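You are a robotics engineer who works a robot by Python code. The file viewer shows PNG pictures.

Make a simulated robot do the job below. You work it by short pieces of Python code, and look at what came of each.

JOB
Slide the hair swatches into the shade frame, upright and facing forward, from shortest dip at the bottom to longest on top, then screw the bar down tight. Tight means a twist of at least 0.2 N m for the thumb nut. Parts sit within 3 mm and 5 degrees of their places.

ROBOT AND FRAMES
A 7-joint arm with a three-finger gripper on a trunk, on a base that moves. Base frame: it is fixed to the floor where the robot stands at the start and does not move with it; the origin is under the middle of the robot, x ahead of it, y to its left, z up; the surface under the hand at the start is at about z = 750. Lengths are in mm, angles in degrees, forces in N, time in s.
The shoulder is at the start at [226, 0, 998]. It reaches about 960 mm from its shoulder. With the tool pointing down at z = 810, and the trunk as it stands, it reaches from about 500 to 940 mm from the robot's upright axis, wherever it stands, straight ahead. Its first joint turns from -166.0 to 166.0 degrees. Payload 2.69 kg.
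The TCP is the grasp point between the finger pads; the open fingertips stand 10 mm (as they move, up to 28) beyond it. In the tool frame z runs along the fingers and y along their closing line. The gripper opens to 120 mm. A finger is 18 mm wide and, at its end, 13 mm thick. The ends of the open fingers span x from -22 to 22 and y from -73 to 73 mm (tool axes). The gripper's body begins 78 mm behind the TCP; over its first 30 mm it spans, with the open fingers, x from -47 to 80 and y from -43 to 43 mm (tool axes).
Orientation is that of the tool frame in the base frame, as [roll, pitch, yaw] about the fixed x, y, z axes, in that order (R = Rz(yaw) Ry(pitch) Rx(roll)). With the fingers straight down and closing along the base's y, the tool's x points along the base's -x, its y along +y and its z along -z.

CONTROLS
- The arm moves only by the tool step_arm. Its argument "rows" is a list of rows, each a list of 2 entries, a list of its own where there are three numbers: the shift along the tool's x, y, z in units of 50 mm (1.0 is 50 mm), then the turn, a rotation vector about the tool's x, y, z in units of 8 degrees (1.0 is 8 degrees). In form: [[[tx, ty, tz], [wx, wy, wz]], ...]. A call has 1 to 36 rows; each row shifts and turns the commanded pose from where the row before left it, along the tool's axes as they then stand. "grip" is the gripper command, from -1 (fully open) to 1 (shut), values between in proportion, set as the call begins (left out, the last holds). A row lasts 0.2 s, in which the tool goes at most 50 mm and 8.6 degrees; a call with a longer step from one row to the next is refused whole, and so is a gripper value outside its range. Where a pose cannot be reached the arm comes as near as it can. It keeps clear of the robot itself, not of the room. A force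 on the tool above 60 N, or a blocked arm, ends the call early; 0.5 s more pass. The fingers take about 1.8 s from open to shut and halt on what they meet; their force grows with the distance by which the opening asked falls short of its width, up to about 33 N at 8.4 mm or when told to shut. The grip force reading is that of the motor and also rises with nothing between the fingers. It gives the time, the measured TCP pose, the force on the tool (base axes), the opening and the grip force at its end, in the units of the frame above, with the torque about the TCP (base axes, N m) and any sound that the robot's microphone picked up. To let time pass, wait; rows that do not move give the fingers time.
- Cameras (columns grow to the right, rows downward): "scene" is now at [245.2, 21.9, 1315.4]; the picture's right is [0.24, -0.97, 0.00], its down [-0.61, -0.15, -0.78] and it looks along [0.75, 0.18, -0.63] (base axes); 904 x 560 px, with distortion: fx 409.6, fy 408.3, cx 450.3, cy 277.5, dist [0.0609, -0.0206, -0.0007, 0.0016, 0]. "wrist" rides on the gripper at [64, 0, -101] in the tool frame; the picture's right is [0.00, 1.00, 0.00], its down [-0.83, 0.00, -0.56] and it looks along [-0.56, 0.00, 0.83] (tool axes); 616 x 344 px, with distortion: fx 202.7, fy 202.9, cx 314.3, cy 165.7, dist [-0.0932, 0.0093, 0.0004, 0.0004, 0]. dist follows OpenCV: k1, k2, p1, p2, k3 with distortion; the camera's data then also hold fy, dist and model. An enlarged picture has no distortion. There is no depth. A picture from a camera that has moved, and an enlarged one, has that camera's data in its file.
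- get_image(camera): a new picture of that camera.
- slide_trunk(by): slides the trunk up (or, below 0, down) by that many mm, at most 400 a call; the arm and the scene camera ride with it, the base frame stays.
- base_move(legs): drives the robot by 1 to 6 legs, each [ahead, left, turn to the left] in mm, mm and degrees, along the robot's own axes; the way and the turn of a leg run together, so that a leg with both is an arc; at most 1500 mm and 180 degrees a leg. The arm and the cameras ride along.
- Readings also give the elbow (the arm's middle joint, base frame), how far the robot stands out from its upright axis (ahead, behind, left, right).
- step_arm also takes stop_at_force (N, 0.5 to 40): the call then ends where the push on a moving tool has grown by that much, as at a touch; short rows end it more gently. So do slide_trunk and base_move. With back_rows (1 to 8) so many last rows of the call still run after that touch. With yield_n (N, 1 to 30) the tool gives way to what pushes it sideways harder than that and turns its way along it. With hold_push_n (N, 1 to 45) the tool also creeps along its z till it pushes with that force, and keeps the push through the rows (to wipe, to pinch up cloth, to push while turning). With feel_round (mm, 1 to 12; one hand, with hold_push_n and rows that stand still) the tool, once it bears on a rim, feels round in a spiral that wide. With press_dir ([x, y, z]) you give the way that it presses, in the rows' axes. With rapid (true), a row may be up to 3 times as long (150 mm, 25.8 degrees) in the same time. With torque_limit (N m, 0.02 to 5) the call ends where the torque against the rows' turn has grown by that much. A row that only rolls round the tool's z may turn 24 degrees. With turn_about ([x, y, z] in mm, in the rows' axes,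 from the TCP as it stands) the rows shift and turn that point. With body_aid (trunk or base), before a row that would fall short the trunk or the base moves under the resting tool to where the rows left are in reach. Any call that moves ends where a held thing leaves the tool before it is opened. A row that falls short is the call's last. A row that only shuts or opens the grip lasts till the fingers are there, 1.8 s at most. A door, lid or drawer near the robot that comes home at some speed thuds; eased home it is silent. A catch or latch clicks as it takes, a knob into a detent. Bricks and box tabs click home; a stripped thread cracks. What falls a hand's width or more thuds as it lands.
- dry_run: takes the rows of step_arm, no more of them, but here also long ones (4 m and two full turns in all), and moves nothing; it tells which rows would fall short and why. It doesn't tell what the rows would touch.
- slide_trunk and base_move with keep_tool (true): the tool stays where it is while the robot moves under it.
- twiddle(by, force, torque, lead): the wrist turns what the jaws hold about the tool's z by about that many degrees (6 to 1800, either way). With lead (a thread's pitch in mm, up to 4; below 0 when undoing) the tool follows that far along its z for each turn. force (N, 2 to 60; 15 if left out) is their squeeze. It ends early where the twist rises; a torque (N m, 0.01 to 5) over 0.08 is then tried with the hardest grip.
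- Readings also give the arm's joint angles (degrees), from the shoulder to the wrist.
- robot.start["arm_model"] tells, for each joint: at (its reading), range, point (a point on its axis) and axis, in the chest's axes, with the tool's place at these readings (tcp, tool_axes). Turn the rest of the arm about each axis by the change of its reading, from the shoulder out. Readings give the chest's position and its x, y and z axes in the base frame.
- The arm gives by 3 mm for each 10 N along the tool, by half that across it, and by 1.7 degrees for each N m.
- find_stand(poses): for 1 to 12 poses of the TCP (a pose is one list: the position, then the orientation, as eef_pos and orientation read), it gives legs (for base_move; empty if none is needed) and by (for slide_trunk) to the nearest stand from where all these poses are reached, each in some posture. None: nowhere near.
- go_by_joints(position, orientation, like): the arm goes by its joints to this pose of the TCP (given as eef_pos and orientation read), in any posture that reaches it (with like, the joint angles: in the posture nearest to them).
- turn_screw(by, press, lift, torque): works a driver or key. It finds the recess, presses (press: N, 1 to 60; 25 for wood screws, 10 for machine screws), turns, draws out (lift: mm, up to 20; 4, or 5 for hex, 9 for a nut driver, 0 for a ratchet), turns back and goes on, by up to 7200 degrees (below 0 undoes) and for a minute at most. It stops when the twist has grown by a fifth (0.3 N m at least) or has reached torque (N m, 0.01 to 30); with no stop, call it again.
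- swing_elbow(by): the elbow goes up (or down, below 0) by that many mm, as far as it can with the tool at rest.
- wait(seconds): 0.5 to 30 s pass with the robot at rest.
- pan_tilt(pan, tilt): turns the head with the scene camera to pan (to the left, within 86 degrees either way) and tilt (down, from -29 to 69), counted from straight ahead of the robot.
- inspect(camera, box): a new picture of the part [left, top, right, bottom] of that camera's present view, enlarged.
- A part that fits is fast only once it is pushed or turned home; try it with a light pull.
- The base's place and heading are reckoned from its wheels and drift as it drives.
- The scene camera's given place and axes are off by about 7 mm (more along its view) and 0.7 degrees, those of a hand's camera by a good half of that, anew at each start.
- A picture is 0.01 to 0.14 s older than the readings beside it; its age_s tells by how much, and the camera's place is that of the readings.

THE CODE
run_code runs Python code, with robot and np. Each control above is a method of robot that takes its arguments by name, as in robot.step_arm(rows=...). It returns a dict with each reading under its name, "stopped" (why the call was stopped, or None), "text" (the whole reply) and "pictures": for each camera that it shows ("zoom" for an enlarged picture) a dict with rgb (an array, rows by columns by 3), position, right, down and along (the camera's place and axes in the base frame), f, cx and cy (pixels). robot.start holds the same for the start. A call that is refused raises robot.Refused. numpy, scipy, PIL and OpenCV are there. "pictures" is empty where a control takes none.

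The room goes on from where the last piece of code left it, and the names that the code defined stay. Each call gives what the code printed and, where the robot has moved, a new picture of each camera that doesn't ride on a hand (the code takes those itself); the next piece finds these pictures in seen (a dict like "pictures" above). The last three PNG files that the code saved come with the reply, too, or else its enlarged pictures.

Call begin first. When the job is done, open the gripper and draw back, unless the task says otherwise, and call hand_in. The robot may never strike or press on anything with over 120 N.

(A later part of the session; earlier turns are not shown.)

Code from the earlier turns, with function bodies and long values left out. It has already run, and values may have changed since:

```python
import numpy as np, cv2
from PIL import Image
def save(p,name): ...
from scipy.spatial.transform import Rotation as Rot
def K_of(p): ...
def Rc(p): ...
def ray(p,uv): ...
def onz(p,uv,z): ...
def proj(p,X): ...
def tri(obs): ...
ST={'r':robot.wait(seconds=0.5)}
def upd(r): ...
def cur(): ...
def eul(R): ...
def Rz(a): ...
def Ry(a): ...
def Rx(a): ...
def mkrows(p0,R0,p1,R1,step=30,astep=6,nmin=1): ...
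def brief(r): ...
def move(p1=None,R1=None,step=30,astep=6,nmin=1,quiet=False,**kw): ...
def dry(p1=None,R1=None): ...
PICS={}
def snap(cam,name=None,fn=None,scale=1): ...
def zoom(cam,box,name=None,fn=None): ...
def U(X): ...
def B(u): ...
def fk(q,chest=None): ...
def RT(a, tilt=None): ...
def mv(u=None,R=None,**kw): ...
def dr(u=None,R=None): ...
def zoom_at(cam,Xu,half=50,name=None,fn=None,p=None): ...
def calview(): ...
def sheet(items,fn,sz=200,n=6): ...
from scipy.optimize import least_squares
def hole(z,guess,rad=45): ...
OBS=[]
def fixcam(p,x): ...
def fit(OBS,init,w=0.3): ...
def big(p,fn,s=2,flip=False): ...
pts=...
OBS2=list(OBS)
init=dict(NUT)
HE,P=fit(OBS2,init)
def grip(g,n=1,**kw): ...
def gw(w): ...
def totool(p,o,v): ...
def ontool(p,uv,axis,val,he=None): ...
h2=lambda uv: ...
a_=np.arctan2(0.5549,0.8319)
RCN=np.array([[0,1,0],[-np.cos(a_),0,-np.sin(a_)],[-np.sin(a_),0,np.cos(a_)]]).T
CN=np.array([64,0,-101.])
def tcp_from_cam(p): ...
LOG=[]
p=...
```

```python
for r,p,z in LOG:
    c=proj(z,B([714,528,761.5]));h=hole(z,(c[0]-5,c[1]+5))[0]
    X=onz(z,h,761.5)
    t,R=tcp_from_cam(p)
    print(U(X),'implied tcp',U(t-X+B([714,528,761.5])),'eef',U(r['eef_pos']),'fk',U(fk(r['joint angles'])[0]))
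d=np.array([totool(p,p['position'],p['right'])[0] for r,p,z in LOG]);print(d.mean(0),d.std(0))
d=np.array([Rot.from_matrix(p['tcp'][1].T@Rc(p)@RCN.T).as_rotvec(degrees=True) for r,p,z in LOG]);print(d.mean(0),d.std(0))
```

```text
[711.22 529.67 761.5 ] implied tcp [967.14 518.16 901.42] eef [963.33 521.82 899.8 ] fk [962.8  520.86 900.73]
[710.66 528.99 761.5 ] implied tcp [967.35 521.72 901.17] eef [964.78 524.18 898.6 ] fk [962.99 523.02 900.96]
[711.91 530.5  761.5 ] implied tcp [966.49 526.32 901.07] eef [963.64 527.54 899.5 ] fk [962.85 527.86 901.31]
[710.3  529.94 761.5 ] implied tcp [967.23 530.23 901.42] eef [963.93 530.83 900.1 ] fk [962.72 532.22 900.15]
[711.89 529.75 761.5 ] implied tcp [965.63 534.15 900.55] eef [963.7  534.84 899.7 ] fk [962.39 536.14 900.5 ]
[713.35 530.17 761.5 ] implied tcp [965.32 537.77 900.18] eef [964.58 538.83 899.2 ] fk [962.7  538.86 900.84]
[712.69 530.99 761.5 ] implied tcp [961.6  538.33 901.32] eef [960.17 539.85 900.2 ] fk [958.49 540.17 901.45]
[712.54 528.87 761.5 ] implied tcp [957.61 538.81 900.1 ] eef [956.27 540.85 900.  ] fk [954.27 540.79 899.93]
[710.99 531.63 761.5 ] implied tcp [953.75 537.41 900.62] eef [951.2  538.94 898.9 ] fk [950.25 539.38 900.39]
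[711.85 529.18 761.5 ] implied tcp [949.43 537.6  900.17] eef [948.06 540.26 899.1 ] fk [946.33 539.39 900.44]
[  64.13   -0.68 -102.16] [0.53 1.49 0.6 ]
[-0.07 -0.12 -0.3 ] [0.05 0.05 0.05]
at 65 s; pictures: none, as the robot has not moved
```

```python
allp=[p for r,p,z in LOG]+[PICS[k] for k in ['w1','w2','w3','w4','w5','w6','w7']]
CM=np.mean([totool(p,p['position'],p['right'])[0] for p in allp],0)
RM=Rot.from_matrix([p['tcp'][1].T@Rc(p) for p in allp]).mean().as_matrix()
print(CM,Rot.from_matrix(RM@RCN.T).as_rotvec(degrees=True))
def camray(z,uv):
    # ray in the (given) wrist camera's frame; z may be a zoom, whose turn against the camera follows from the tool pose
    o,v=ray(z,uv); Rb=z['Rb'] if 'Rb' in z else z['tcp'][1]@RM
    return Rb.T@v
for k in ['f120','f30','f0','z7']: PICS[k]['Rb']=Rc(PICS['w7']) if k in('z7','f120') else PICS[k]['tcp'][1]@RM
PICS['z5']['Rb']=Rc(PICS['w5']);PICS['z6']['Rb']=Rc(PICS['w6'])
def toolray(z,uv,he):
    v=camray(z,uv); return CM+RM@he[:3], RM@Rot.from_rotvec(np.radians(he[3:6])).as_matrix()@v
def tplane(z,uv,axis,val,he=None):
    o,v=toolray(z,uv,HE if he is None else he); return o+v*(val-o[axis])/v[axis]
def tcp_avg(z):
    t,R=z['tcp']; return (t+np.array(z['position'])-R@CM)/2,R
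FING=[('f120',(150,200),8.5,-60),('f120',(180,308),-8.5,-60),('f120',(1040,117),21.5,60),('f120',(1004,236),4.5,60),('f120',(990,283),-4.5,60),('f120',(961,379),-21.5,60),
('f30',(472,254),8.5,-14.85),('f30',(479,392),-8.5,-14.85),('f30',(745,146),21.5,14.85),('f30',(737,292),4.5,14.85),('f30',(732,358),-4.5,14.85),('f30',(725,480),-21.5,14.85)]
def fit2(OBS,init):
    names=list(init); keys=[]
    def key(z): return tuple(np.round(z['tcp'][0]/3))
    vi=[]
    for k,z,uv in OBS:
        t=z['tcp'][0]
        for j,t2 in enumerate(keys):
            if np.linalg.norm(t-t2)<1.0: vi.append(j);break
        else: keys.append(t);vi.append(len(keys)-1)
    nv=len(keys);nn=len(names)
    cr=[camray(z,uv) for k,z,uv in OBS]; tc=[tcp_avg(z) for k,z,uv in OBS]; fr=[camray(PICS[n],h2(uv)) for n,uv,x,y in FING]
    def res(x):
        he=x[:6];X=x[8:8+3*nn].reshape(-1,3);V=x[8+3*nn:].reshape(-1,6)
        o0=CM+RM@he[:3];R0=RM@Rot.from_rotvec(np.radians(he[3:6])).as_matrix()
        VR=Rot.from_rotvec(np.radians(V[:,3:])).as_matrix()
        out=[]
        for (k,z,uv),c,(t,R),j in zip(OBS,cr,tc,vi):
            R=VR[j]@R;o=t+V[j,:3]+R@o0;v=R@R0@c;d=X[names.index(k)]-o
            out+=list((d-v*(d@v))/0.3)
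        for (n,uv,xx,yy),c in zip(FING,fr):
            v=R0@c;d=np.array([xx,yy,x[6] if n=='f120' else x[7]])-o0
            out+=list((d-v*(d@v))/0.5)
        return np.r_[out,he[:3]/2.5,he[3:]/0.35,V[:,:3].ravel()/0.5,V[:,3:].ravel()/0.08,(x[6]-9.5)/0.7,(x[7]-27)/1]
    s=least_squares(res,np.r_[np.zeros(6),10,27,np.concatenate([B(init[k]) for k in names]),np.zeros(6*nv)])
    cov=np.linalg.inv(s.jac.T@s.jac)
    print('he',s.x[:8],'+-',np.sqrt(np.diag(cov))[:8],'cost',2*s.cost,len(OBS))
    print('views',s.x[8+3*nn:].reshape(-1,6))
    P={k:U(s.x[8+3*i:11+3*i]) for i,k in enumerate(names)}
    return s.x[:6],P
HE,P=fit2(OBS2,{k:P[k] for k in init})
print(P['n1'],P['n2'])
CARD={}
for c in [0,5,10,15,20,25,30]:
    a,b=P[f'{c}n'],P[f'{c}f'];CARD[c]=(a+b)/2;print(c,(a+b)/2,np.linalg.norm(b-a).round(2),np.degrees(np.arctan2(*(b-a)[1::-1])).round(2))
print([tplane(PICS[n],h2(uv),2,9.5 if n=='f120' else 27).round(1).tolist() for n,uv,x,y in FING])
```

```text
[  64.22   -0.36 -102.05] [-0.03 -0.12 -0.28]
he [-0.17 -0.55 -2.36  0.04  0.39 -0.11  9.56 27.17] +- [0.31 0.39 0.63 0.08 0.1  0.13 0.59 0.67] cost 47.31713607435683 54
views [[-0.1   0.13  0.15  0.01  0.02 -0.01]
 [-0.14 -0.15 -0.19 -0.01 -0.    0.01]
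 [ 0.44  0.5  -0.48  0.07 -0.06  0.01]
 [-0.03 -0.27  0.03 -0.02  0.01  0.02]
 [ 0.93  0.25 -0.37  0.03 -0.09  0.06]
 [-0.66  0.33  0.33  0.02  0.05 -0.04]
 [ 0.01 -0.37  0.36 -0.   -0.03 -0.02]
 [-0.17 -0.07  0.17 -0.    0.03  0.01]
 [ 0.02 -0.05 -0.4  -0.03  0.    0.02]
 [-0.3  -0.29  0.4  -0.02  0.05 -0.02]]
[972.23 361.51 763.49] [715.75 527.45 763.61]
0 [973.32 565.18 792.64] 99.29 2.43
5 [866.56 440.47 792.91] 99.58 2.61
10 [975.86 505.38 792.89] 99.22 2.42
15 [858.56 620.44 792.35] 99.46 2.18
20 [978.69 445.31 793.29] 98.93 2.44
25 [861.47 560.2  792.99] 99.24 2.37
30 [863.97 500.3  792.77] 99.37 2.7
[[8.8, -59.8, 9.5], [-9.0, -59.9, 9.5], [21.8, 60.0, 9.5], [4.0, 60.0, 9.5], [-3.8, 60.0, 9.5], [-21.7, 60.0, 9.5], [9.0, -15.2, 27.0], [-8.9, -15.2, 27.0], [21.7, 14.8, 27.0], [4.6, 15.1, 27.0], [-4.0, 15.0, 27.0], [-21.4, 15.3, 27.0]]
at 65 s; pictures: none, as the robot has not moved
```

```python
def look(name,targets,half=50):
    upd(robot.step_arm(rows=[[[0,0,0],[0,0,0]]]*2))
    p=snap('wrist',name);out=[]
    for i,X in enumerate(targets):
        z=zoom_at('wrist',X,half if np.isscalar(half) else half[i],f'{name}_{i}',p=p)
        if z is not None: z['Rb']=Rc(p)
        out.append(z)
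    p['Rb']=Rc(p)
    return p,out
mv([930,500,1110],RT(-45),quiet=True)
mv([872,253,1110],RT(-90))
grip(-1)
p,zs=look('wf1',[[875,313,1030],[870,193,1030]],60)
big(p,'a.png');big(zs[0],'b.png')
if zs[1] is not None: big(zs[1],'c.png')
```

```text
t 69.3 pos [897.8, 112.2, 1108.8] ori [-180.0, 0.4, -99.1] F [-1.0, 0.0, 0.4] M [-0.01, 0.0, 0.0] w 36.2 ff 0.0 stop None
    ["joints allow a turn about the tool's z of: [130.0, -210.0]"]
    U [ 869.19  251.27 1108.8 ] q [-27.2, 116.8, 73.9, 73.7, 67.4, 111.7, 36.2] elbowU [ 648.95  498.86 1198.9 ]
at 71 s; pictures: scene, a.png, b.png, c.png
```

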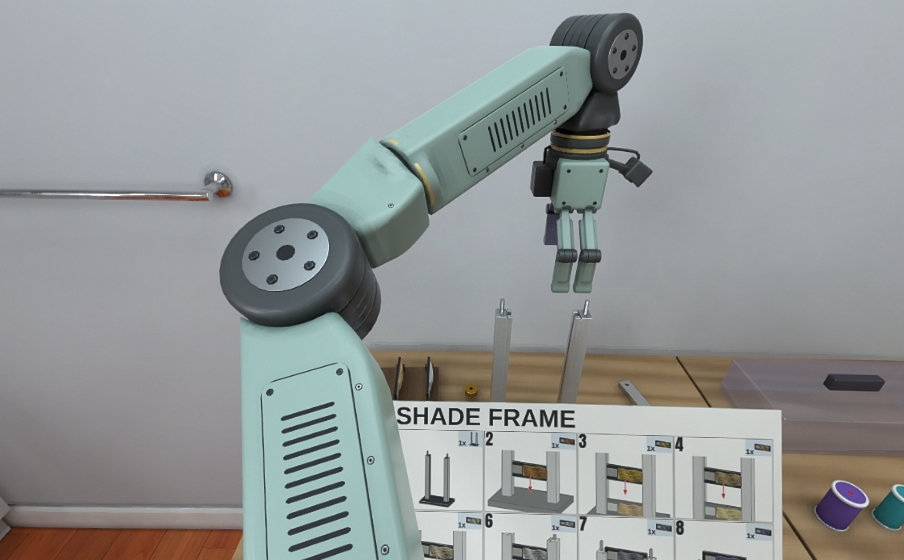

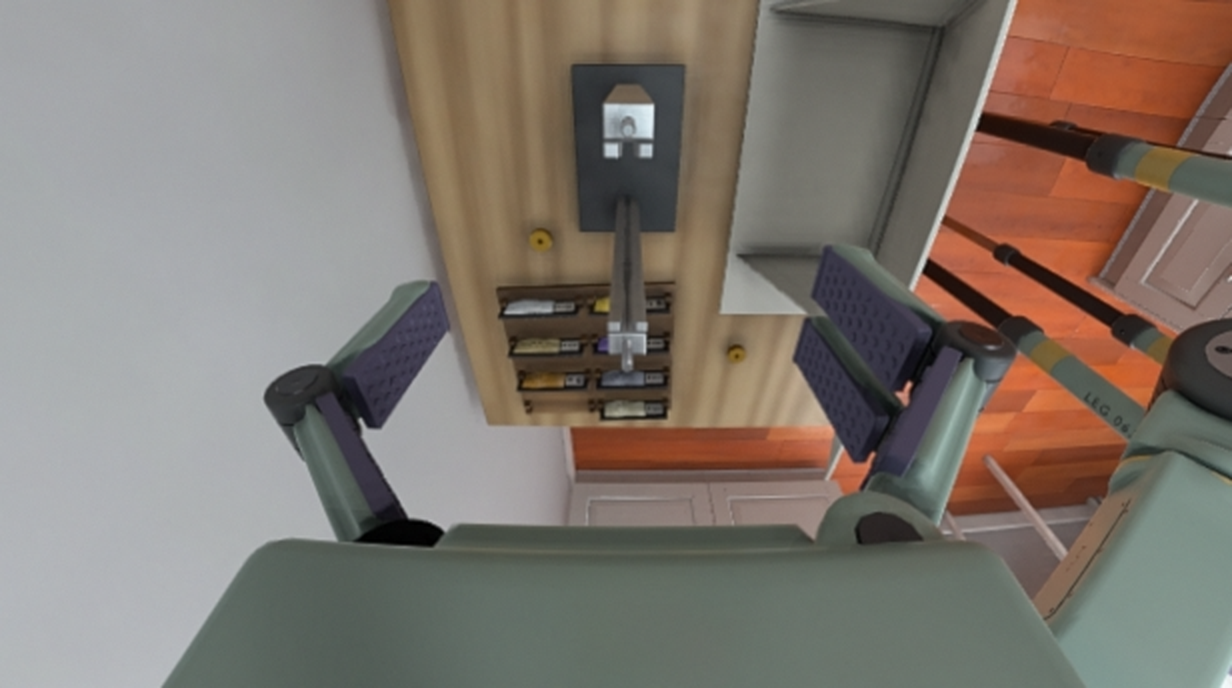

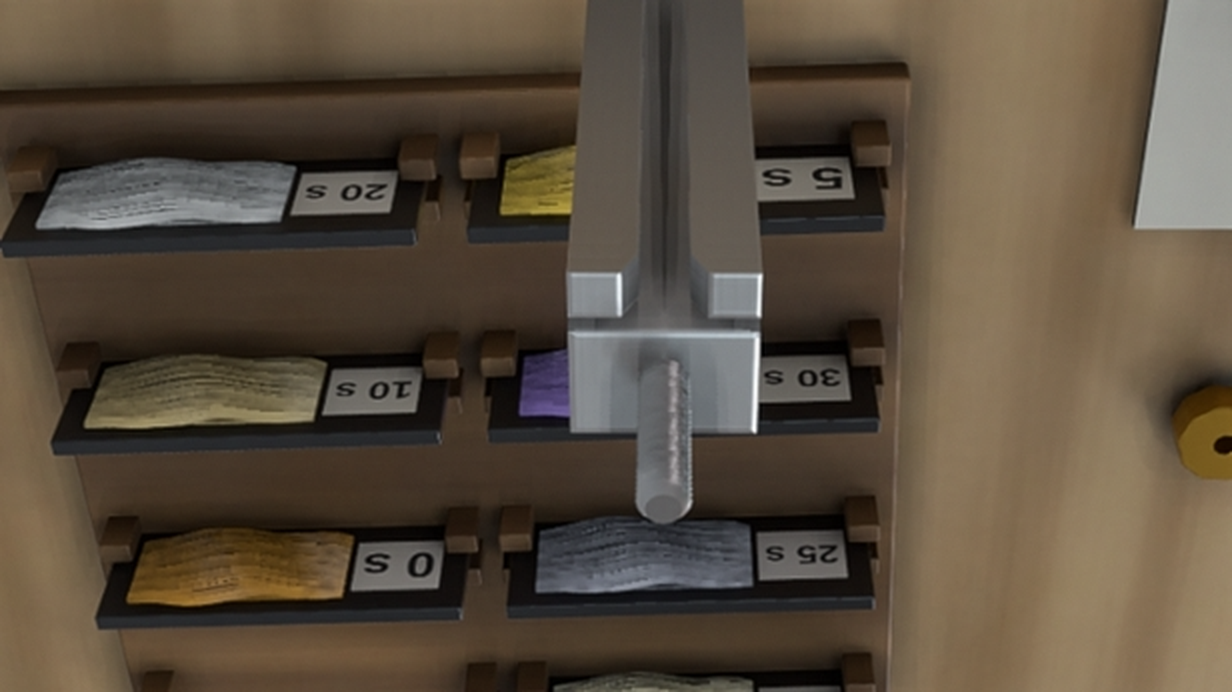

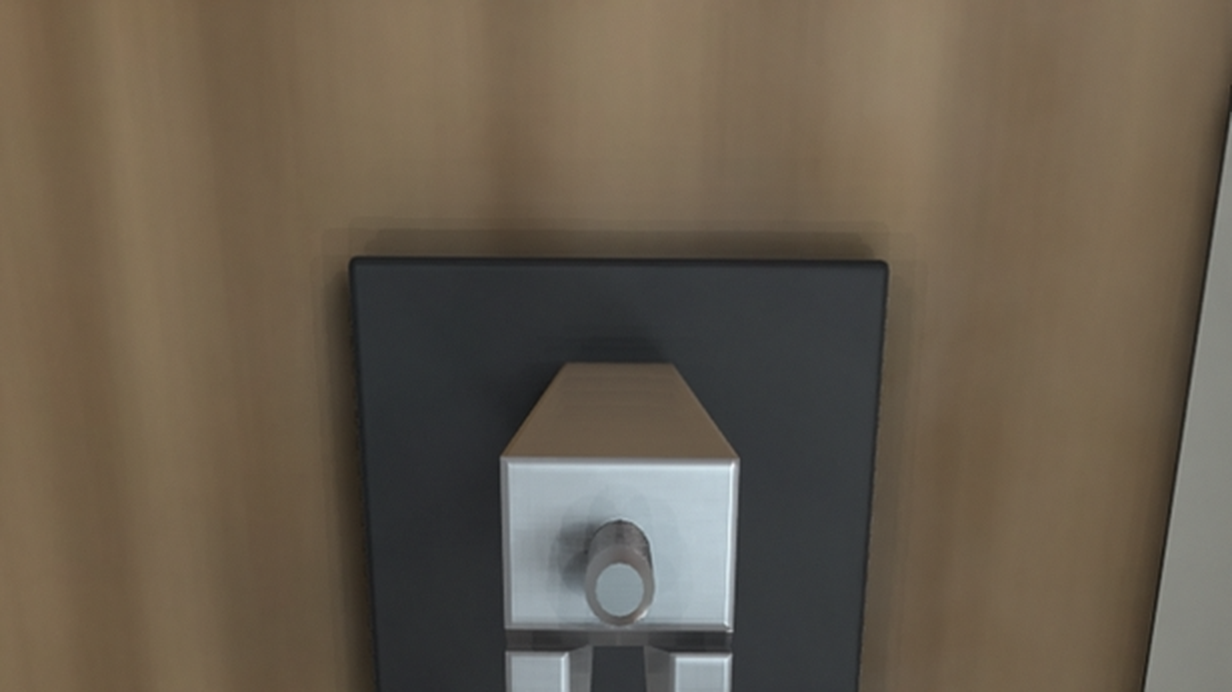

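```python
mv([905,215,1085],RT(-90))
p,zs=look('wf2',[[869,310,1030],[869,203,1030]],55)
big(zs[0],'a.png');big(zs[1],'b.png')
```

```text
t 72.0 pos [926.7, 70.2, 1084.8] ori [179.7, 0.4, -98.4] F [0.1, 0.1, 0.0] M [-0.02, -0.02, 0.03] w 119.9 ff 0.0 stop None
    ["joints allow a turn about the tool's z of: [130.0, -210.0]"]
    U [ 904.31  214.3  1084.8 ] q [-18.6, 115.0, 78.8, 64.7, 70.9, 110.2, 38.2] elbowU [ 669.34  451.97 1190.7 ]
at 73 s; pictures: scene, a.png, b.png
```

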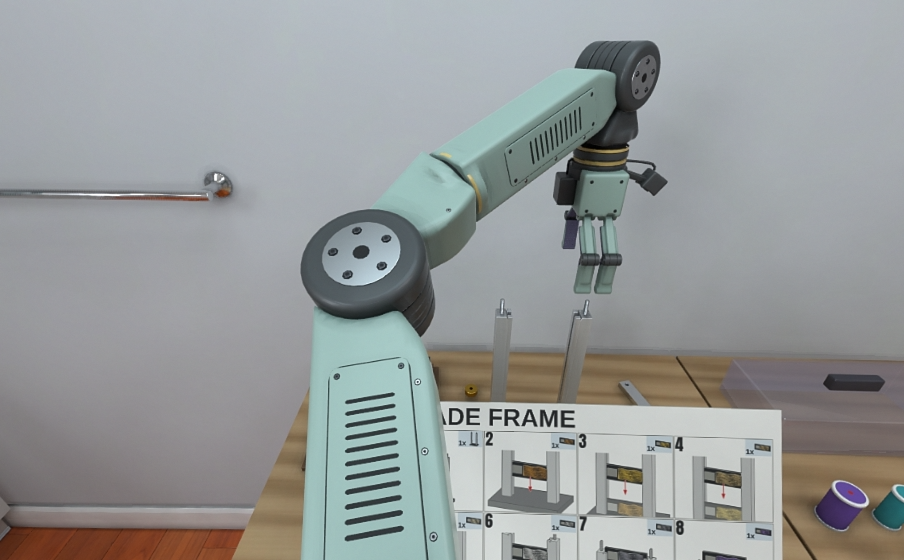

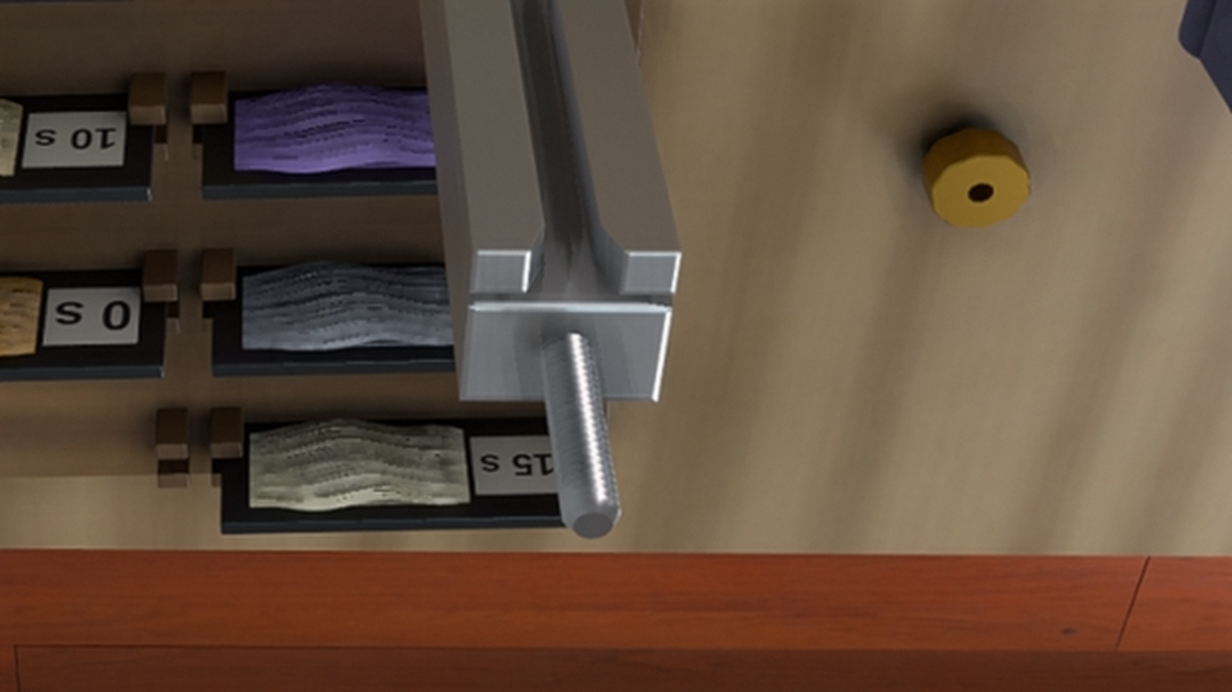

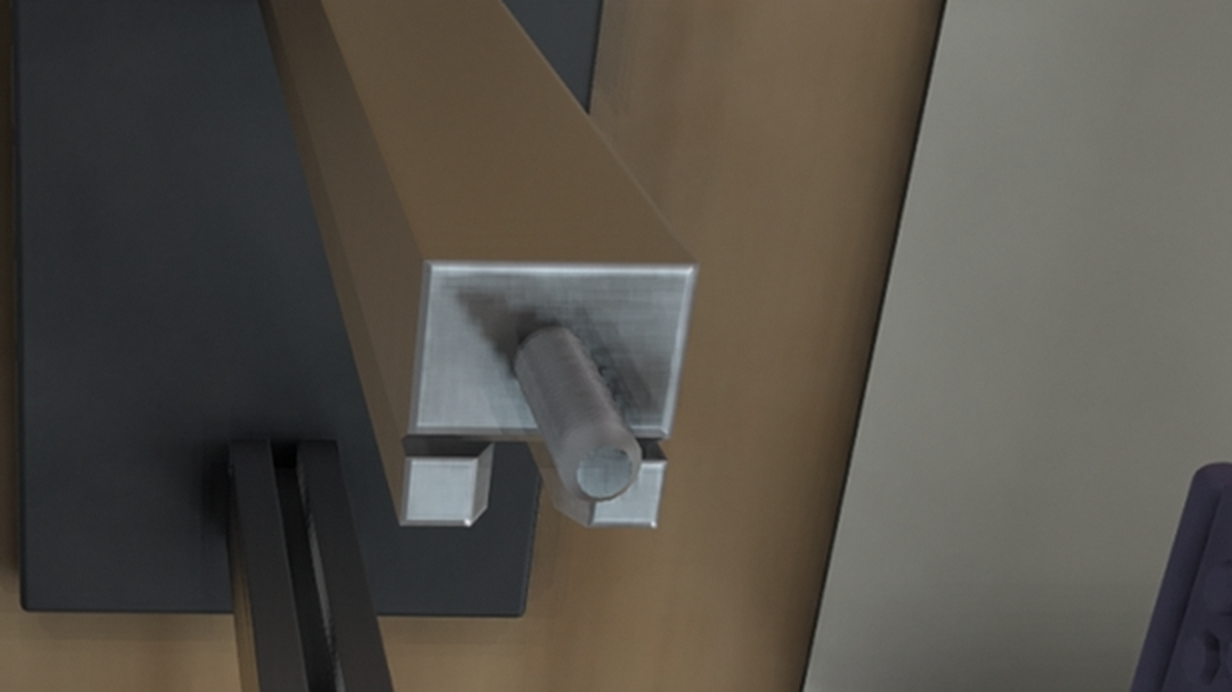

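```python
mv([835,262,1085],RT(-90))
p,zs=look('wf3',[[869,310,1030],[869,203,1030]],55)
big(zs[0],'a.png');big(zs[1],'b.png')
```

```text
t 73.6 pos [866.4, 126.1, 1084.8] ori [-179.9, 0.1, -99.1] F [-0.3, -1.1, 0.5] M [0.01, 0.04, 0.03] w 119.9 ff 0.1 stop None
    ["joints allow a turn about the tool's z of: [140.0, -200.0]"]
    U [ 836.01  260.08 1084.8 ] q [-33.7, 114.8, 71.4, 85.6, 65.5, 108.7, 30.7] elbowU [ 639.05  535.16 1189.1 ]
at 74 s; pictures: scene, a.png, b.png
```

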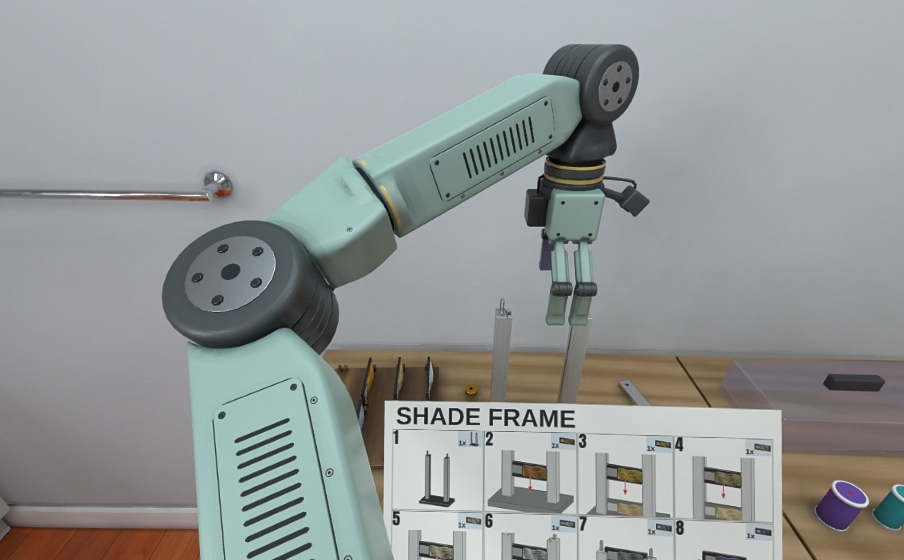

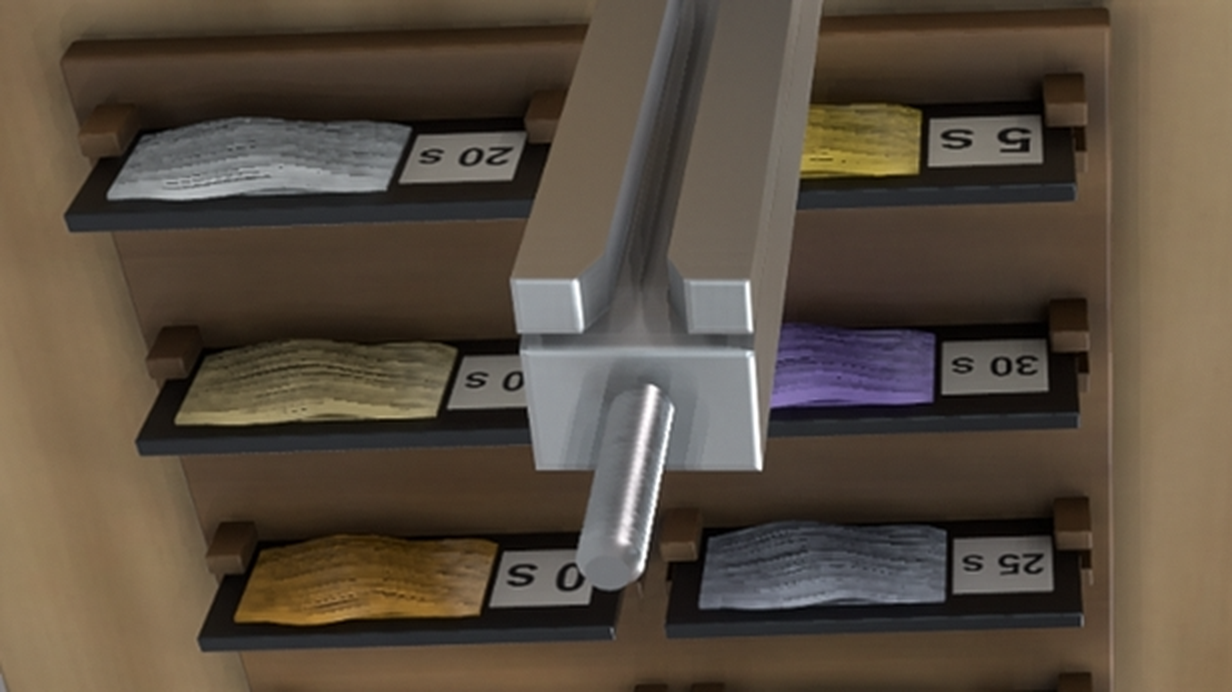

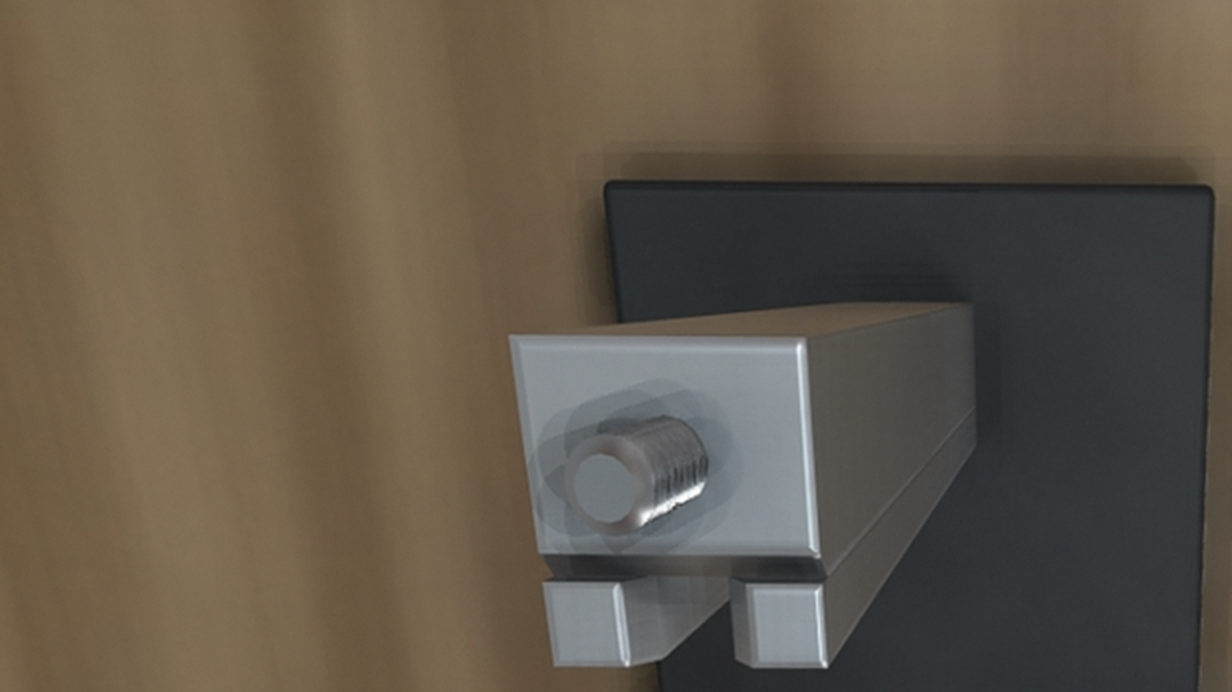

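```python
def wray(z,uv):
    o,v=toolray(z,uv,HE);t,R=tcp_avg(z);return t+R@o,R@v
def wtri(obs):
    A=np.zeros((3,3));b=np.zeros(3);rs=[]
    for p,uv in obs:
        o,v=wray(p,uv);M=np.eye(3)-np.outer(v,v);A+=M;b+=M@o;rs.append((o,M))
    X=np.linalg.solve(A,b); return U(X),np.array([np.linalg.norm(M@(X-o)) for o,M in rs])
def wz(z,uv,h):
    o,v=wray(z,uv);return U(o+v*(h-o[2])/v[2])
FP={'wf1_0':dict(Lof=(569,433),Lon=(759,434),Llf=(567,271),Lln=(763,272),Llfi=(623,272),Llni=(707,273),Ls=(664,506),Lcf=(568,330),Lcn=(760,331)),
'wf2_0':dict(Lof=(459,400),Lon=(660,401),Llf=(472,250),Lln=(682,251),Llfi=(532,250),Llni=(624,251),Ls=(593,524),Lcf=(468,305),Lcn=(673,305)),
'wf3_0':dict(Lof=(536,469),Lon=(763,470),Llf=(510,277),Lln=(751,278),Llfi=(580,278),Llni=(684,278),Ls=(608,570),Lcf=(522,348),Lcn=(756,349)),
'wf1_1':dict(Rof=(500,457),Ron=(740,459),Rs=(619,588),Rcf=(504,629),Rcn=(734,630),Bf=(349,257),Bn=(888,261)),
'wf2_1':dict(Rof=(424,260),Ron=(699,263),Rs=(604,472),Rcf=(407,435),Rcn=(669,438),Rlf=(399,525),Rln=(658,528),Rlfi=(473,526)),
'wf3_1':dict(Rof=(509,334),Ron=(807,337),Rs=(604,487),Rcf=(538,554),Rcn=(820,557),Rlf=(554,666),Rln=(829,668),Rlfi=(629,667),Bf=(604,180),Bn=(1215,186))}
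FR={}
for k in dict.fromkeys([k for d in FP.values() for k in d]):
    ob=[(PICS[n],h2(d[k])) for n,d in FP.items() if k in d]
    X,r=wtri(ob);FR[k]=X;print(k,X,r)
```

```text
Lof [ 879.84  332.67 1017.04] [0.3  0.26 0.04]
Lon [ 857.47  332.48 1017.25] [0.18 0.29 0.12]
Llf [ 879.83  310.   1017.01] [0.07 0.1  0.05]
Lln [ 857.66  310.11 1016.81] [0.17 0.18 0.05]
Llfi [ 873.48  310.31 1016.64] [0.13 0.16 0.06]
Llni [ 863.88  310.15 1016.88] [0.28 0.25 0.04]
Ls [ 868.77  324.31 1041.11] [0.13 0.13 0.11]
Lcf [ 879.73  318.22 1016.77] [0.22 0.16 0.09]
Lcn [ 857.64  318.34 1016.53] [0.25 0.26 0.1 ]
Rof [ 880.09  198.3  1017.32] [0.07 0.1  0.13]
Ron [ 858.02  198.29 1016.9 ] [0.07 0.08 0.15]
Rs [ 869.17  206.2  1041.4 ] [0.17 0.04 0.18]
Rcf [ 880.13  212.76 1017.35] [0.12 0.08 0.17]
Rcn [ 858.04  212.79 1016.92] [0.23 0.02 0.22]
Bf [922.7  180.65 764.93] [0.19 0.19]
Bn [812.81 180.04 749.4 ] [0.48 0.48]
Rlf [ 880.06  220.83 1017.34] [0.12 0.12]
Rln [ 857.89  220.78 1017.33] [0.13 0.13]
Rlfi [ 873.87  220.7  1017.83] [0.21 0.21]
at 74 s; pictures: none, as the robot has not moved
```

```python
FC=np.array([868.85,265.4]);FYAW=0.15
def tproj(z,Xt):
    # project tool-frame points into picture z (base picture or zoom)
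    Xt=np.atleast_2d(Xt);o=CM+RM@HE[:3];R0=RM@Rot.from_rotvec(np.radians(HE[3:6])).as_matrix()
    c=(Xt-o)@R0; Rb=z['Rb'] if 'Rb' in z else z['tcp'][1]@RM
    c=c@Rb.T@Rc(z); K,d=K_of(z)
    x=c[:,0]/c[:,2];y=c[:,1]/c[:,2];r2=x*x+y*y
    f=1+d[0]*r2+d[1]*r2*r2
    xd=x*f+2*d[2]*x*y+d[3]*(r2+2*x*x);yd=y*f+d[2]*(r2+2*y*y)+2*d[3]*x*y
    uv=np.c_[K[0,0]*xd+K[0,2],K[1,1]*yd+K[1,2]];uv[c[:,2]<=0]=-1e4
    return uv
def tzoom(Xt,half=50,p=None,name=None):
    if p is None:p=snap('wrist');p['Rb']=Rc(p)
    uv=tproj(p,Xt)[0];H,W=p['rgb'].shape[:2];hh=half*H/W
    x=np.clip(uv[0],half,W-half);y=np.clip(uv[1],hh,H-hh)
    z=zoom('wrist',[x-half,y-hh,x+half,y+hh],name);z['Rb']=Rc(p);return z
def ortho(zs,zt,xr,yr,s=8,grid=10,gain=1.0,marks=(),raw=False):
    # picture of the plane tool z = zt; columns = tool y, rows = -tool x
    if isinstance(zs,dict):zs=[zs]
    xs=np.arange(xr[1],xr[0],-1/s);ys=np.arange(yr[0],yr[1],1/s)
    X,Y=np.meshgrid(xs,ys,indexing='ij');Pn=np.c_[X.ravel(),Y.ravel(),np.full(X.size,zt)]
    out=np.zeros(X.shape+(3,),np.uint8)
    for z in zs:
        uv=tproj(z,Pn).astype(np.float32).reshape(X.shape+(2,));H,W=z['rgb'].shape[:2]
        im=cv2.remap(z['rgb'].astype(np.uint8),uv[...,0],uv[...,1],cv2.INTER_CUBIC)
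        m=(uv[...,0]>=1)&(uv[...,0]<W-2)&(uv[...,1]>=1)&(uv[...,1]<H-2);out[m]=im[m]
    if raw:return out,xs,ys
    out=np.clip(255*(out/255.)**(1/gain),0,255).astype(np.uint8)
    px=lambda x,y:(int(round((y-yr[0])*s)),int(round((xr[1]-x)*s)))
    for x in np.arange(np.ceil(xr[0]/grid)*grid,xr[1],grid):
        a=px(x,yr[0]);cv2.line(out,a,(a[0]+12,a[1]),(255,255,0),1);cv2.putText(out,'%g'%x,(a[0]+14,a[1]+4),0,0.4,(255,255,0),1)
    for y in np.arange(np.ceil(yr[0]/grid)*grid,yr[1],grid):
        a=px(xr[1],y);cv2.line(out,a,(a[0],a[1]+12),(255,255,0),1);cv2.putText(out,'%g'%y,(a[0]-8,a[1]+24),0,0.4,(255,255,0),1)
    for x,y in marks: cv2.drawMarker(out,px(x,y),(255,0,0),cv2.MARKER_CROSS,9,1)
    return out
def still(n=2,**kw): return upd(robot.step_arm(rows=[[[0,0,0],[0,0,0]]]*n,**kw))
def tmove(d=(0,0,0),w=(0,0,0),step=20,astep=5,quiet=False,**kw):
    R1=Rot.from_rotvec(np.radians(w)).as_matrix()
    r=upd(robot.step_arm(rows=mkrows(np.zeros(3),np.eye(3),np.array(d,float),R1,step,astep),**kw))
    if not quiet:brief(r);print('    U',U(r['eef_pos']))
    return r
def settle(u,R,tol=0.9):
    for i in range(3):
        still(2);p0,R0=cur()
        if np.linalg.norm(B(u)-p0)<tol*1.5 and np.degrees(np.linalg.norm(Rot.from_matrix(R0.T@R).as_rotvec()))<0.2:break
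        mv(u,R,quiet=True)
    print('settled',U(cur()[0]),ST['r']['orientation'],'q',ST['r']['joint angles'])
CYAW=2.4;CZ=792.3
def hover(c):
    X=CARD[c]
    p0=U(cur()[0])
    if p0[2]<1085 and p0[1]<420: mv([p0[0],p0[1],1095],quiet=True)
    if p0[1]<420: mv([max(X[0],900),500,1095],RT(-40),quiet=True,grip=gw(36))
    mv([X[0],max(X[1],470),960],RT(CYAW),quiet=True,grip=gw(36))
    mv([X[0],X[1],845],RT(CYAW),quiet=True,step=20)
    settle([X[0],X[1],845],RT(CYAW))
    return cardview()
def cardview(fn='a.png'):
    p=snap('wrist');p['Rb']=Rc(p);zt=tcp_avg(p)[0][2]-CZ
    zs=[tzoom([x,0,zt],55,p) for x in (40,0,-40)]
    o=ortho(zs,zt,(-60,60),(-25,25),s=8,gain=1.5,marks=[(x,y) for x in(-49.7,0,49.7) for y in(-2,2)])
    Image.fromarray(np.rot90(o)).save(fn);return zs,zt
zs,zt=hover(0)
```

```text
settled [974.8  565.76 844.7 ] [179.9, 0.2, -7.0] q [-47.4, 97.3, 92.5, 62.5, 82.1, 91.3, -16.5]
at 84 s; pictures: scene, a.png
```

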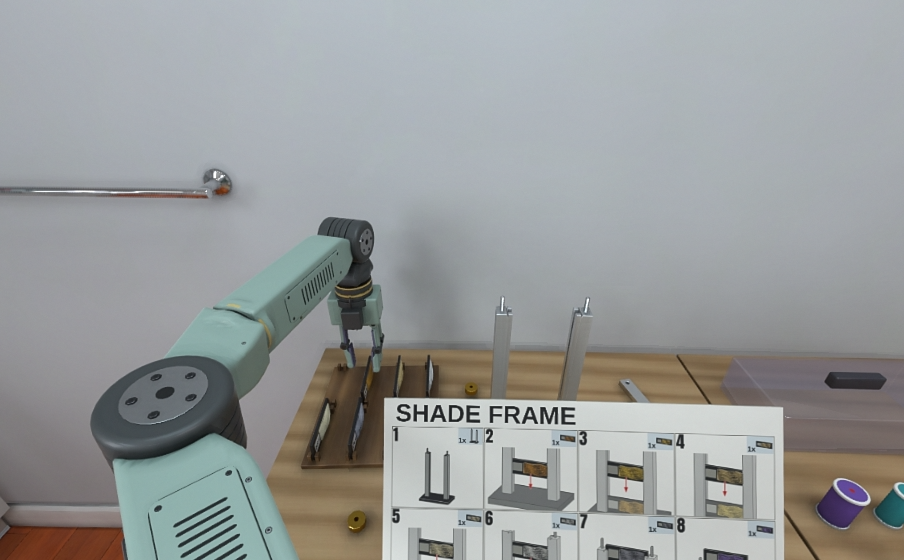

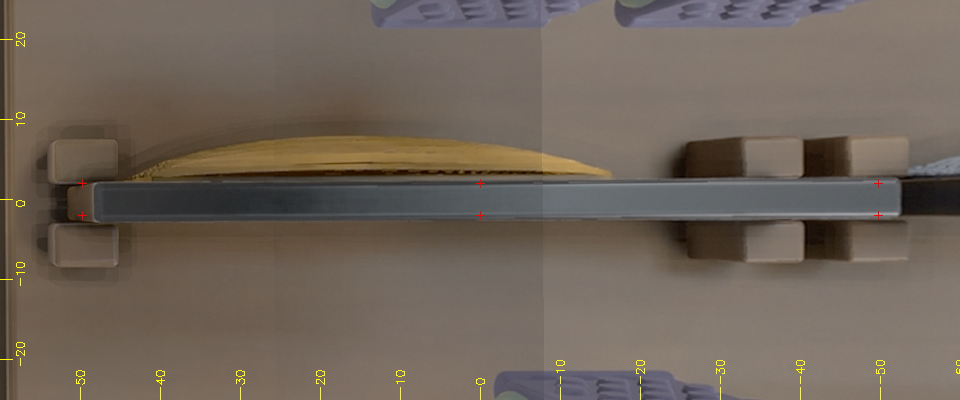

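```python
print(zt)
tmove([-1.5,0,34.5],stop_at_force=6,grip=gw(24))
r=grip(gw(10));brief(r)
r=grip(1);brief(r)
r=still(3);brief(r)
p=snap('wrist');p['Rb']=Rc(p);big(p,'a.png')
zoom('scene',[320,320,420,420],None,'b.png')
```

```text
52.3378594424762
t 85.5 pos [1049.3, 406.4, 810.5] ori [179.7, 0.0, -6.8] F [0.2, -0.3, 0.0] M [0.02, 0.03, -0.02] w 24.0 ff 0.2 stop None
    ["joints allow a turn about the tool's z of: [190.0, -150.0]"]
    U [972.81 565.54 810.5 ]
t 86.1 pos [1049.2, 406.0, 808.6] ori [179.6, 0.0, -6.8] F [-0.7, -1.2, -0.6] M [-0.03, 0.02, -0.03] w 11.0 ff 2.7 stop None
    ['mean force: [-0.06, -0.37, -0.33]', "joints allow a turn about the tool's z of: [190.0, -150.0]"]
t 86.9 pos [1048.6, 405.9, 810.4] ori [-180.0, -0.1, -7.2] F [-0.9, -2.0, -0.2] M [-0.05, 0.03, -0.04] w 11.0 ff 33.0 stop None
    ['mean force: [-0.3, -1.81, -0.08]', "joints allow a turn about the tool's z of: [190.0, -150.0]"]
t 87.6 pos [1048.6, 406.0, 810.4] ori [-180.0, -0.1, -7.2] F [0.0, -2.0, -0.7] M [-0.08, 0.02, -0.06] w 11.0 ff 33.1 stop None
    ['mean force: [-0.1, -1.78, 0.02]', "joints allow a turn about the tool's z of: [190.0, -150.0]"]
at 88 s; pictures: scene, a.png, b.png
```

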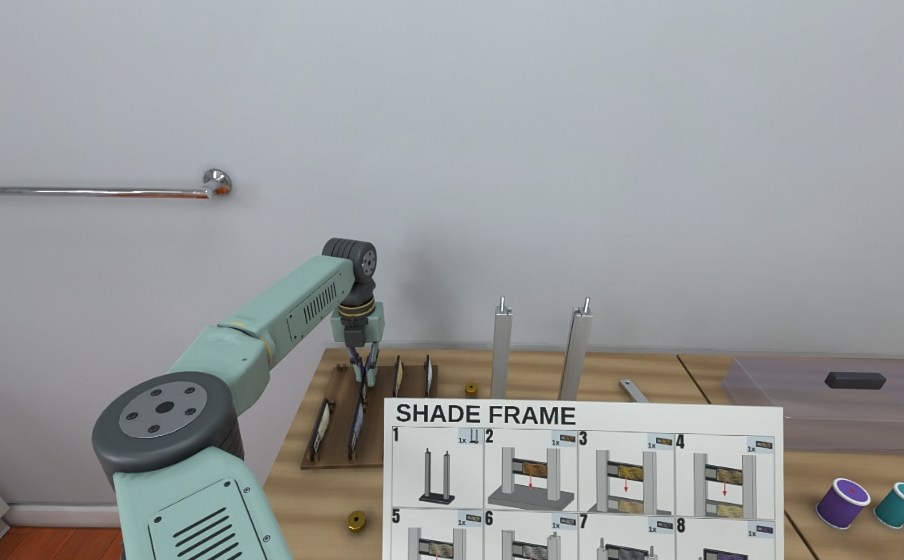

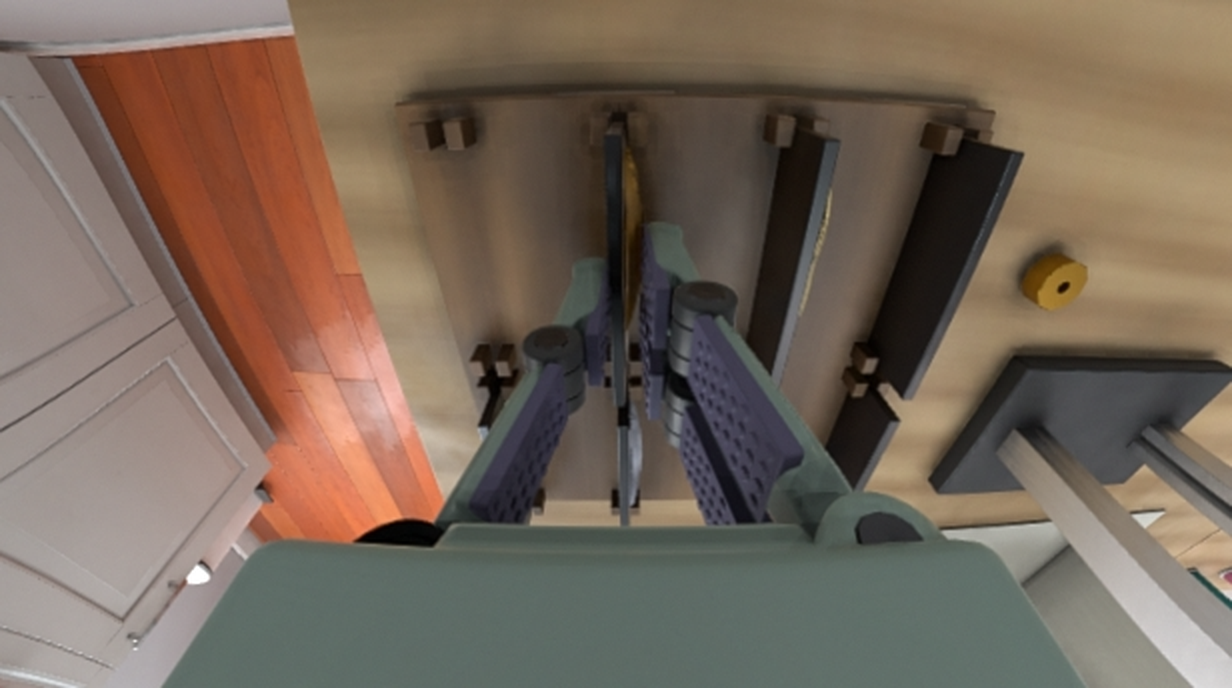

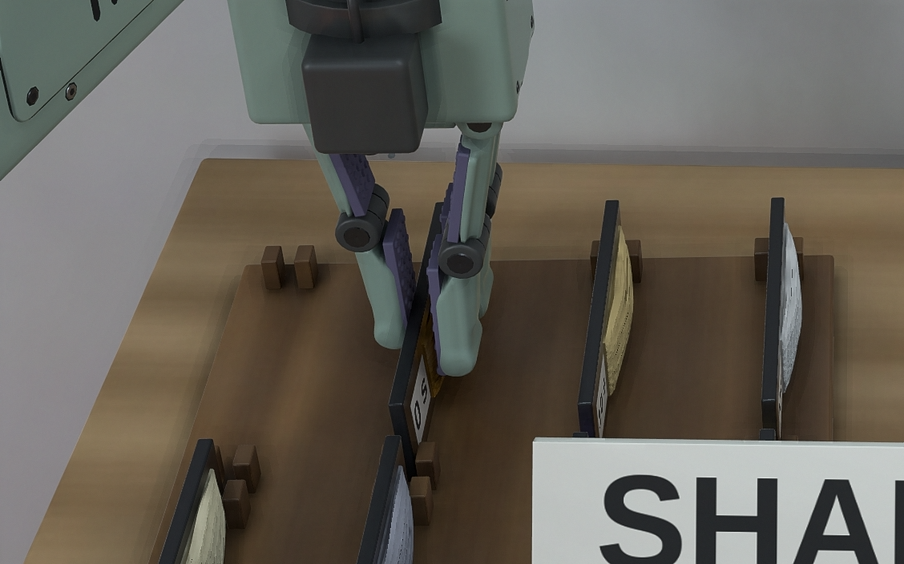

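```python
tmove([0,2,0],quiet=True);r=still(4);brief(r)
tmove([0,0,-25],step=5,stop_at_force=8)
tmove([0,0,-50],step=15)
r=still(3);brief(r)
p=snap('wrist');p['Rb']=Rc(p)
zs=[tzoom([x,0,17],55,p) for x in (42,0,-42)]
o=ortho(zs,17,(-60,60),(-25,25),s=8,gain=1.5,marks=[(x,y) for x in(-50,0,50) for y in(-5.5,-0.5)])
Image.fromarray(np.rot90(o)).save('a.png')
zoom('scene',[310,290,430,410],None,'b.png')
```

```text
t 89.1 pos [1049.1, 403.8, 809.5] ori [180.0, -0.1, -6.9] F [0.0, 2.3, -0.1] M [0.06, 0.0, -0.08] w 11.0 ff 33.3 stop None
    ['mean force: [0.36, 1.83, 0.31]', "joints allow a turn about the tool's z of: [190.0, -150.0]"]
t 91.0 pos [1049.4, 404.7, 835.2] ori [179.8, -0.2, -6.7] F [0.5, 0.0, -0.8] M [0.02, -0.02, 0.01] w 0.1 ff 24.1 stop stopped in row 5: the held thing left the tool; the commanded pose is now the measured one
    ["joints allow a turn about the tool's z of: [190.0, -150.0]", 'stopped in row 5: the held thing left the tool; the commanded pose is now the measured one']
    U [973.17 563.88 835.2 ]
t 92.1 pos [1049.1, 405.1, 887.1] ori [179.8, -0.2, -6.7] F [1.2, -0.1, 0.0] M [0.04, 0.03, -0.01] w 0.1 ff 24.1 stop None
    ["joints allow a turn about the tool's z of: [180.0, -160.0]"]
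    U [972.81 564.23 887.1 ]
t 92.8 pos [1048.2, 404.7, 885.7] ori [179.8, -0.2, -6.7] F [-0.7, 0.6, -0.3] M [-0.01, 0.0, -0.03] w 0.1 ff 25.0 stop None
    ['mean force: [0.21, -0.09, -0.29]', "joints allow a turn about the tool's z of: [180.0, -160.0]"]
at 93 s; pictures: scene, a.png, b.png
```

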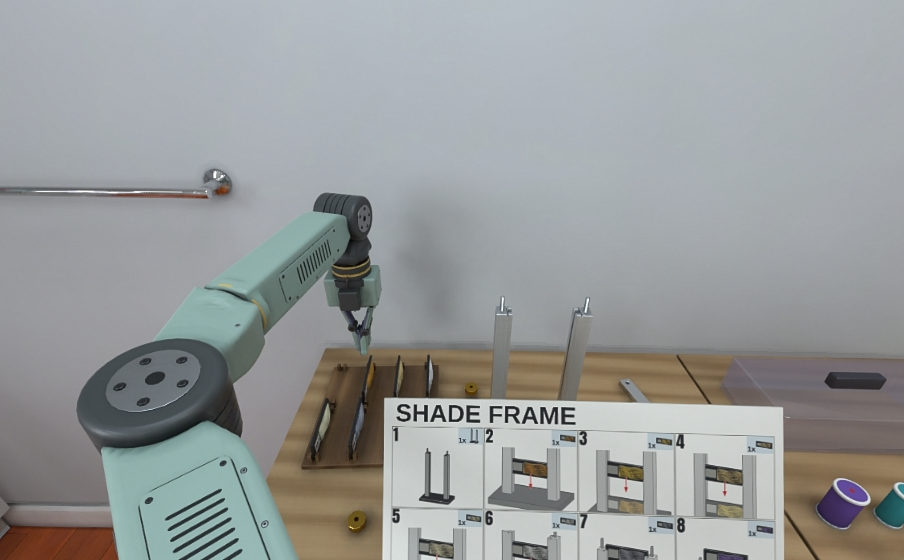

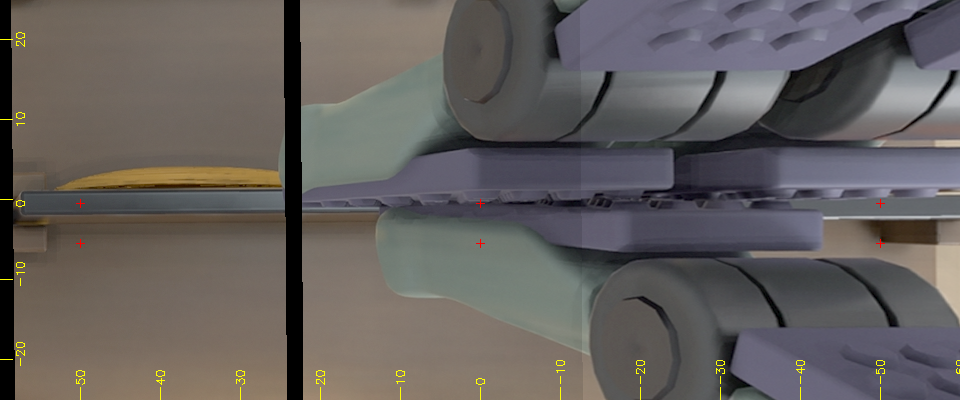

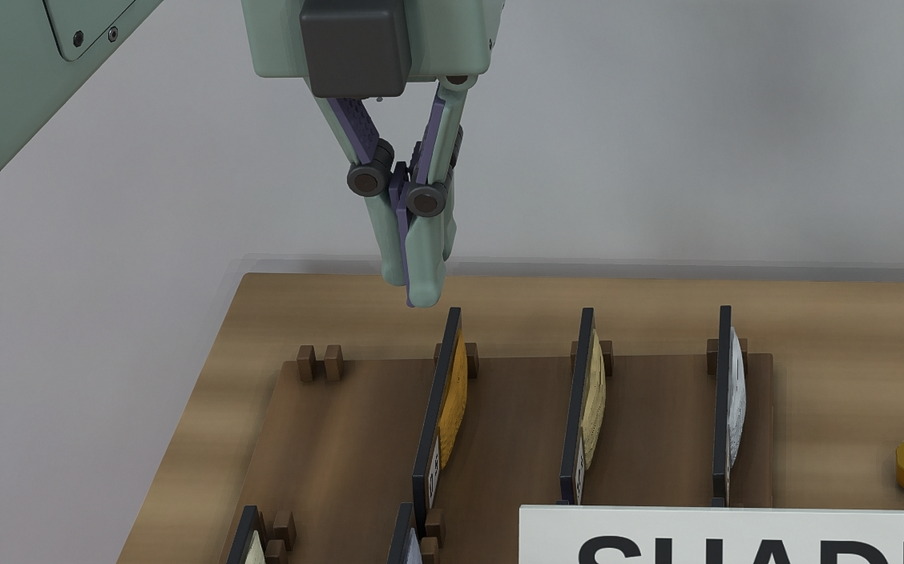

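```python
grip(gw(36))
zs,zt=hover(0);print(zt)
```

```text
settled [974.04 565.43 845.1 ] [-179.7, 0.0, -6.2] q [-47.6, 97.7, 93.1, 63.3, 82.0, 90.8, -17.6]
52.37483839409299
at 99 s; pictures: scene, a.png
```

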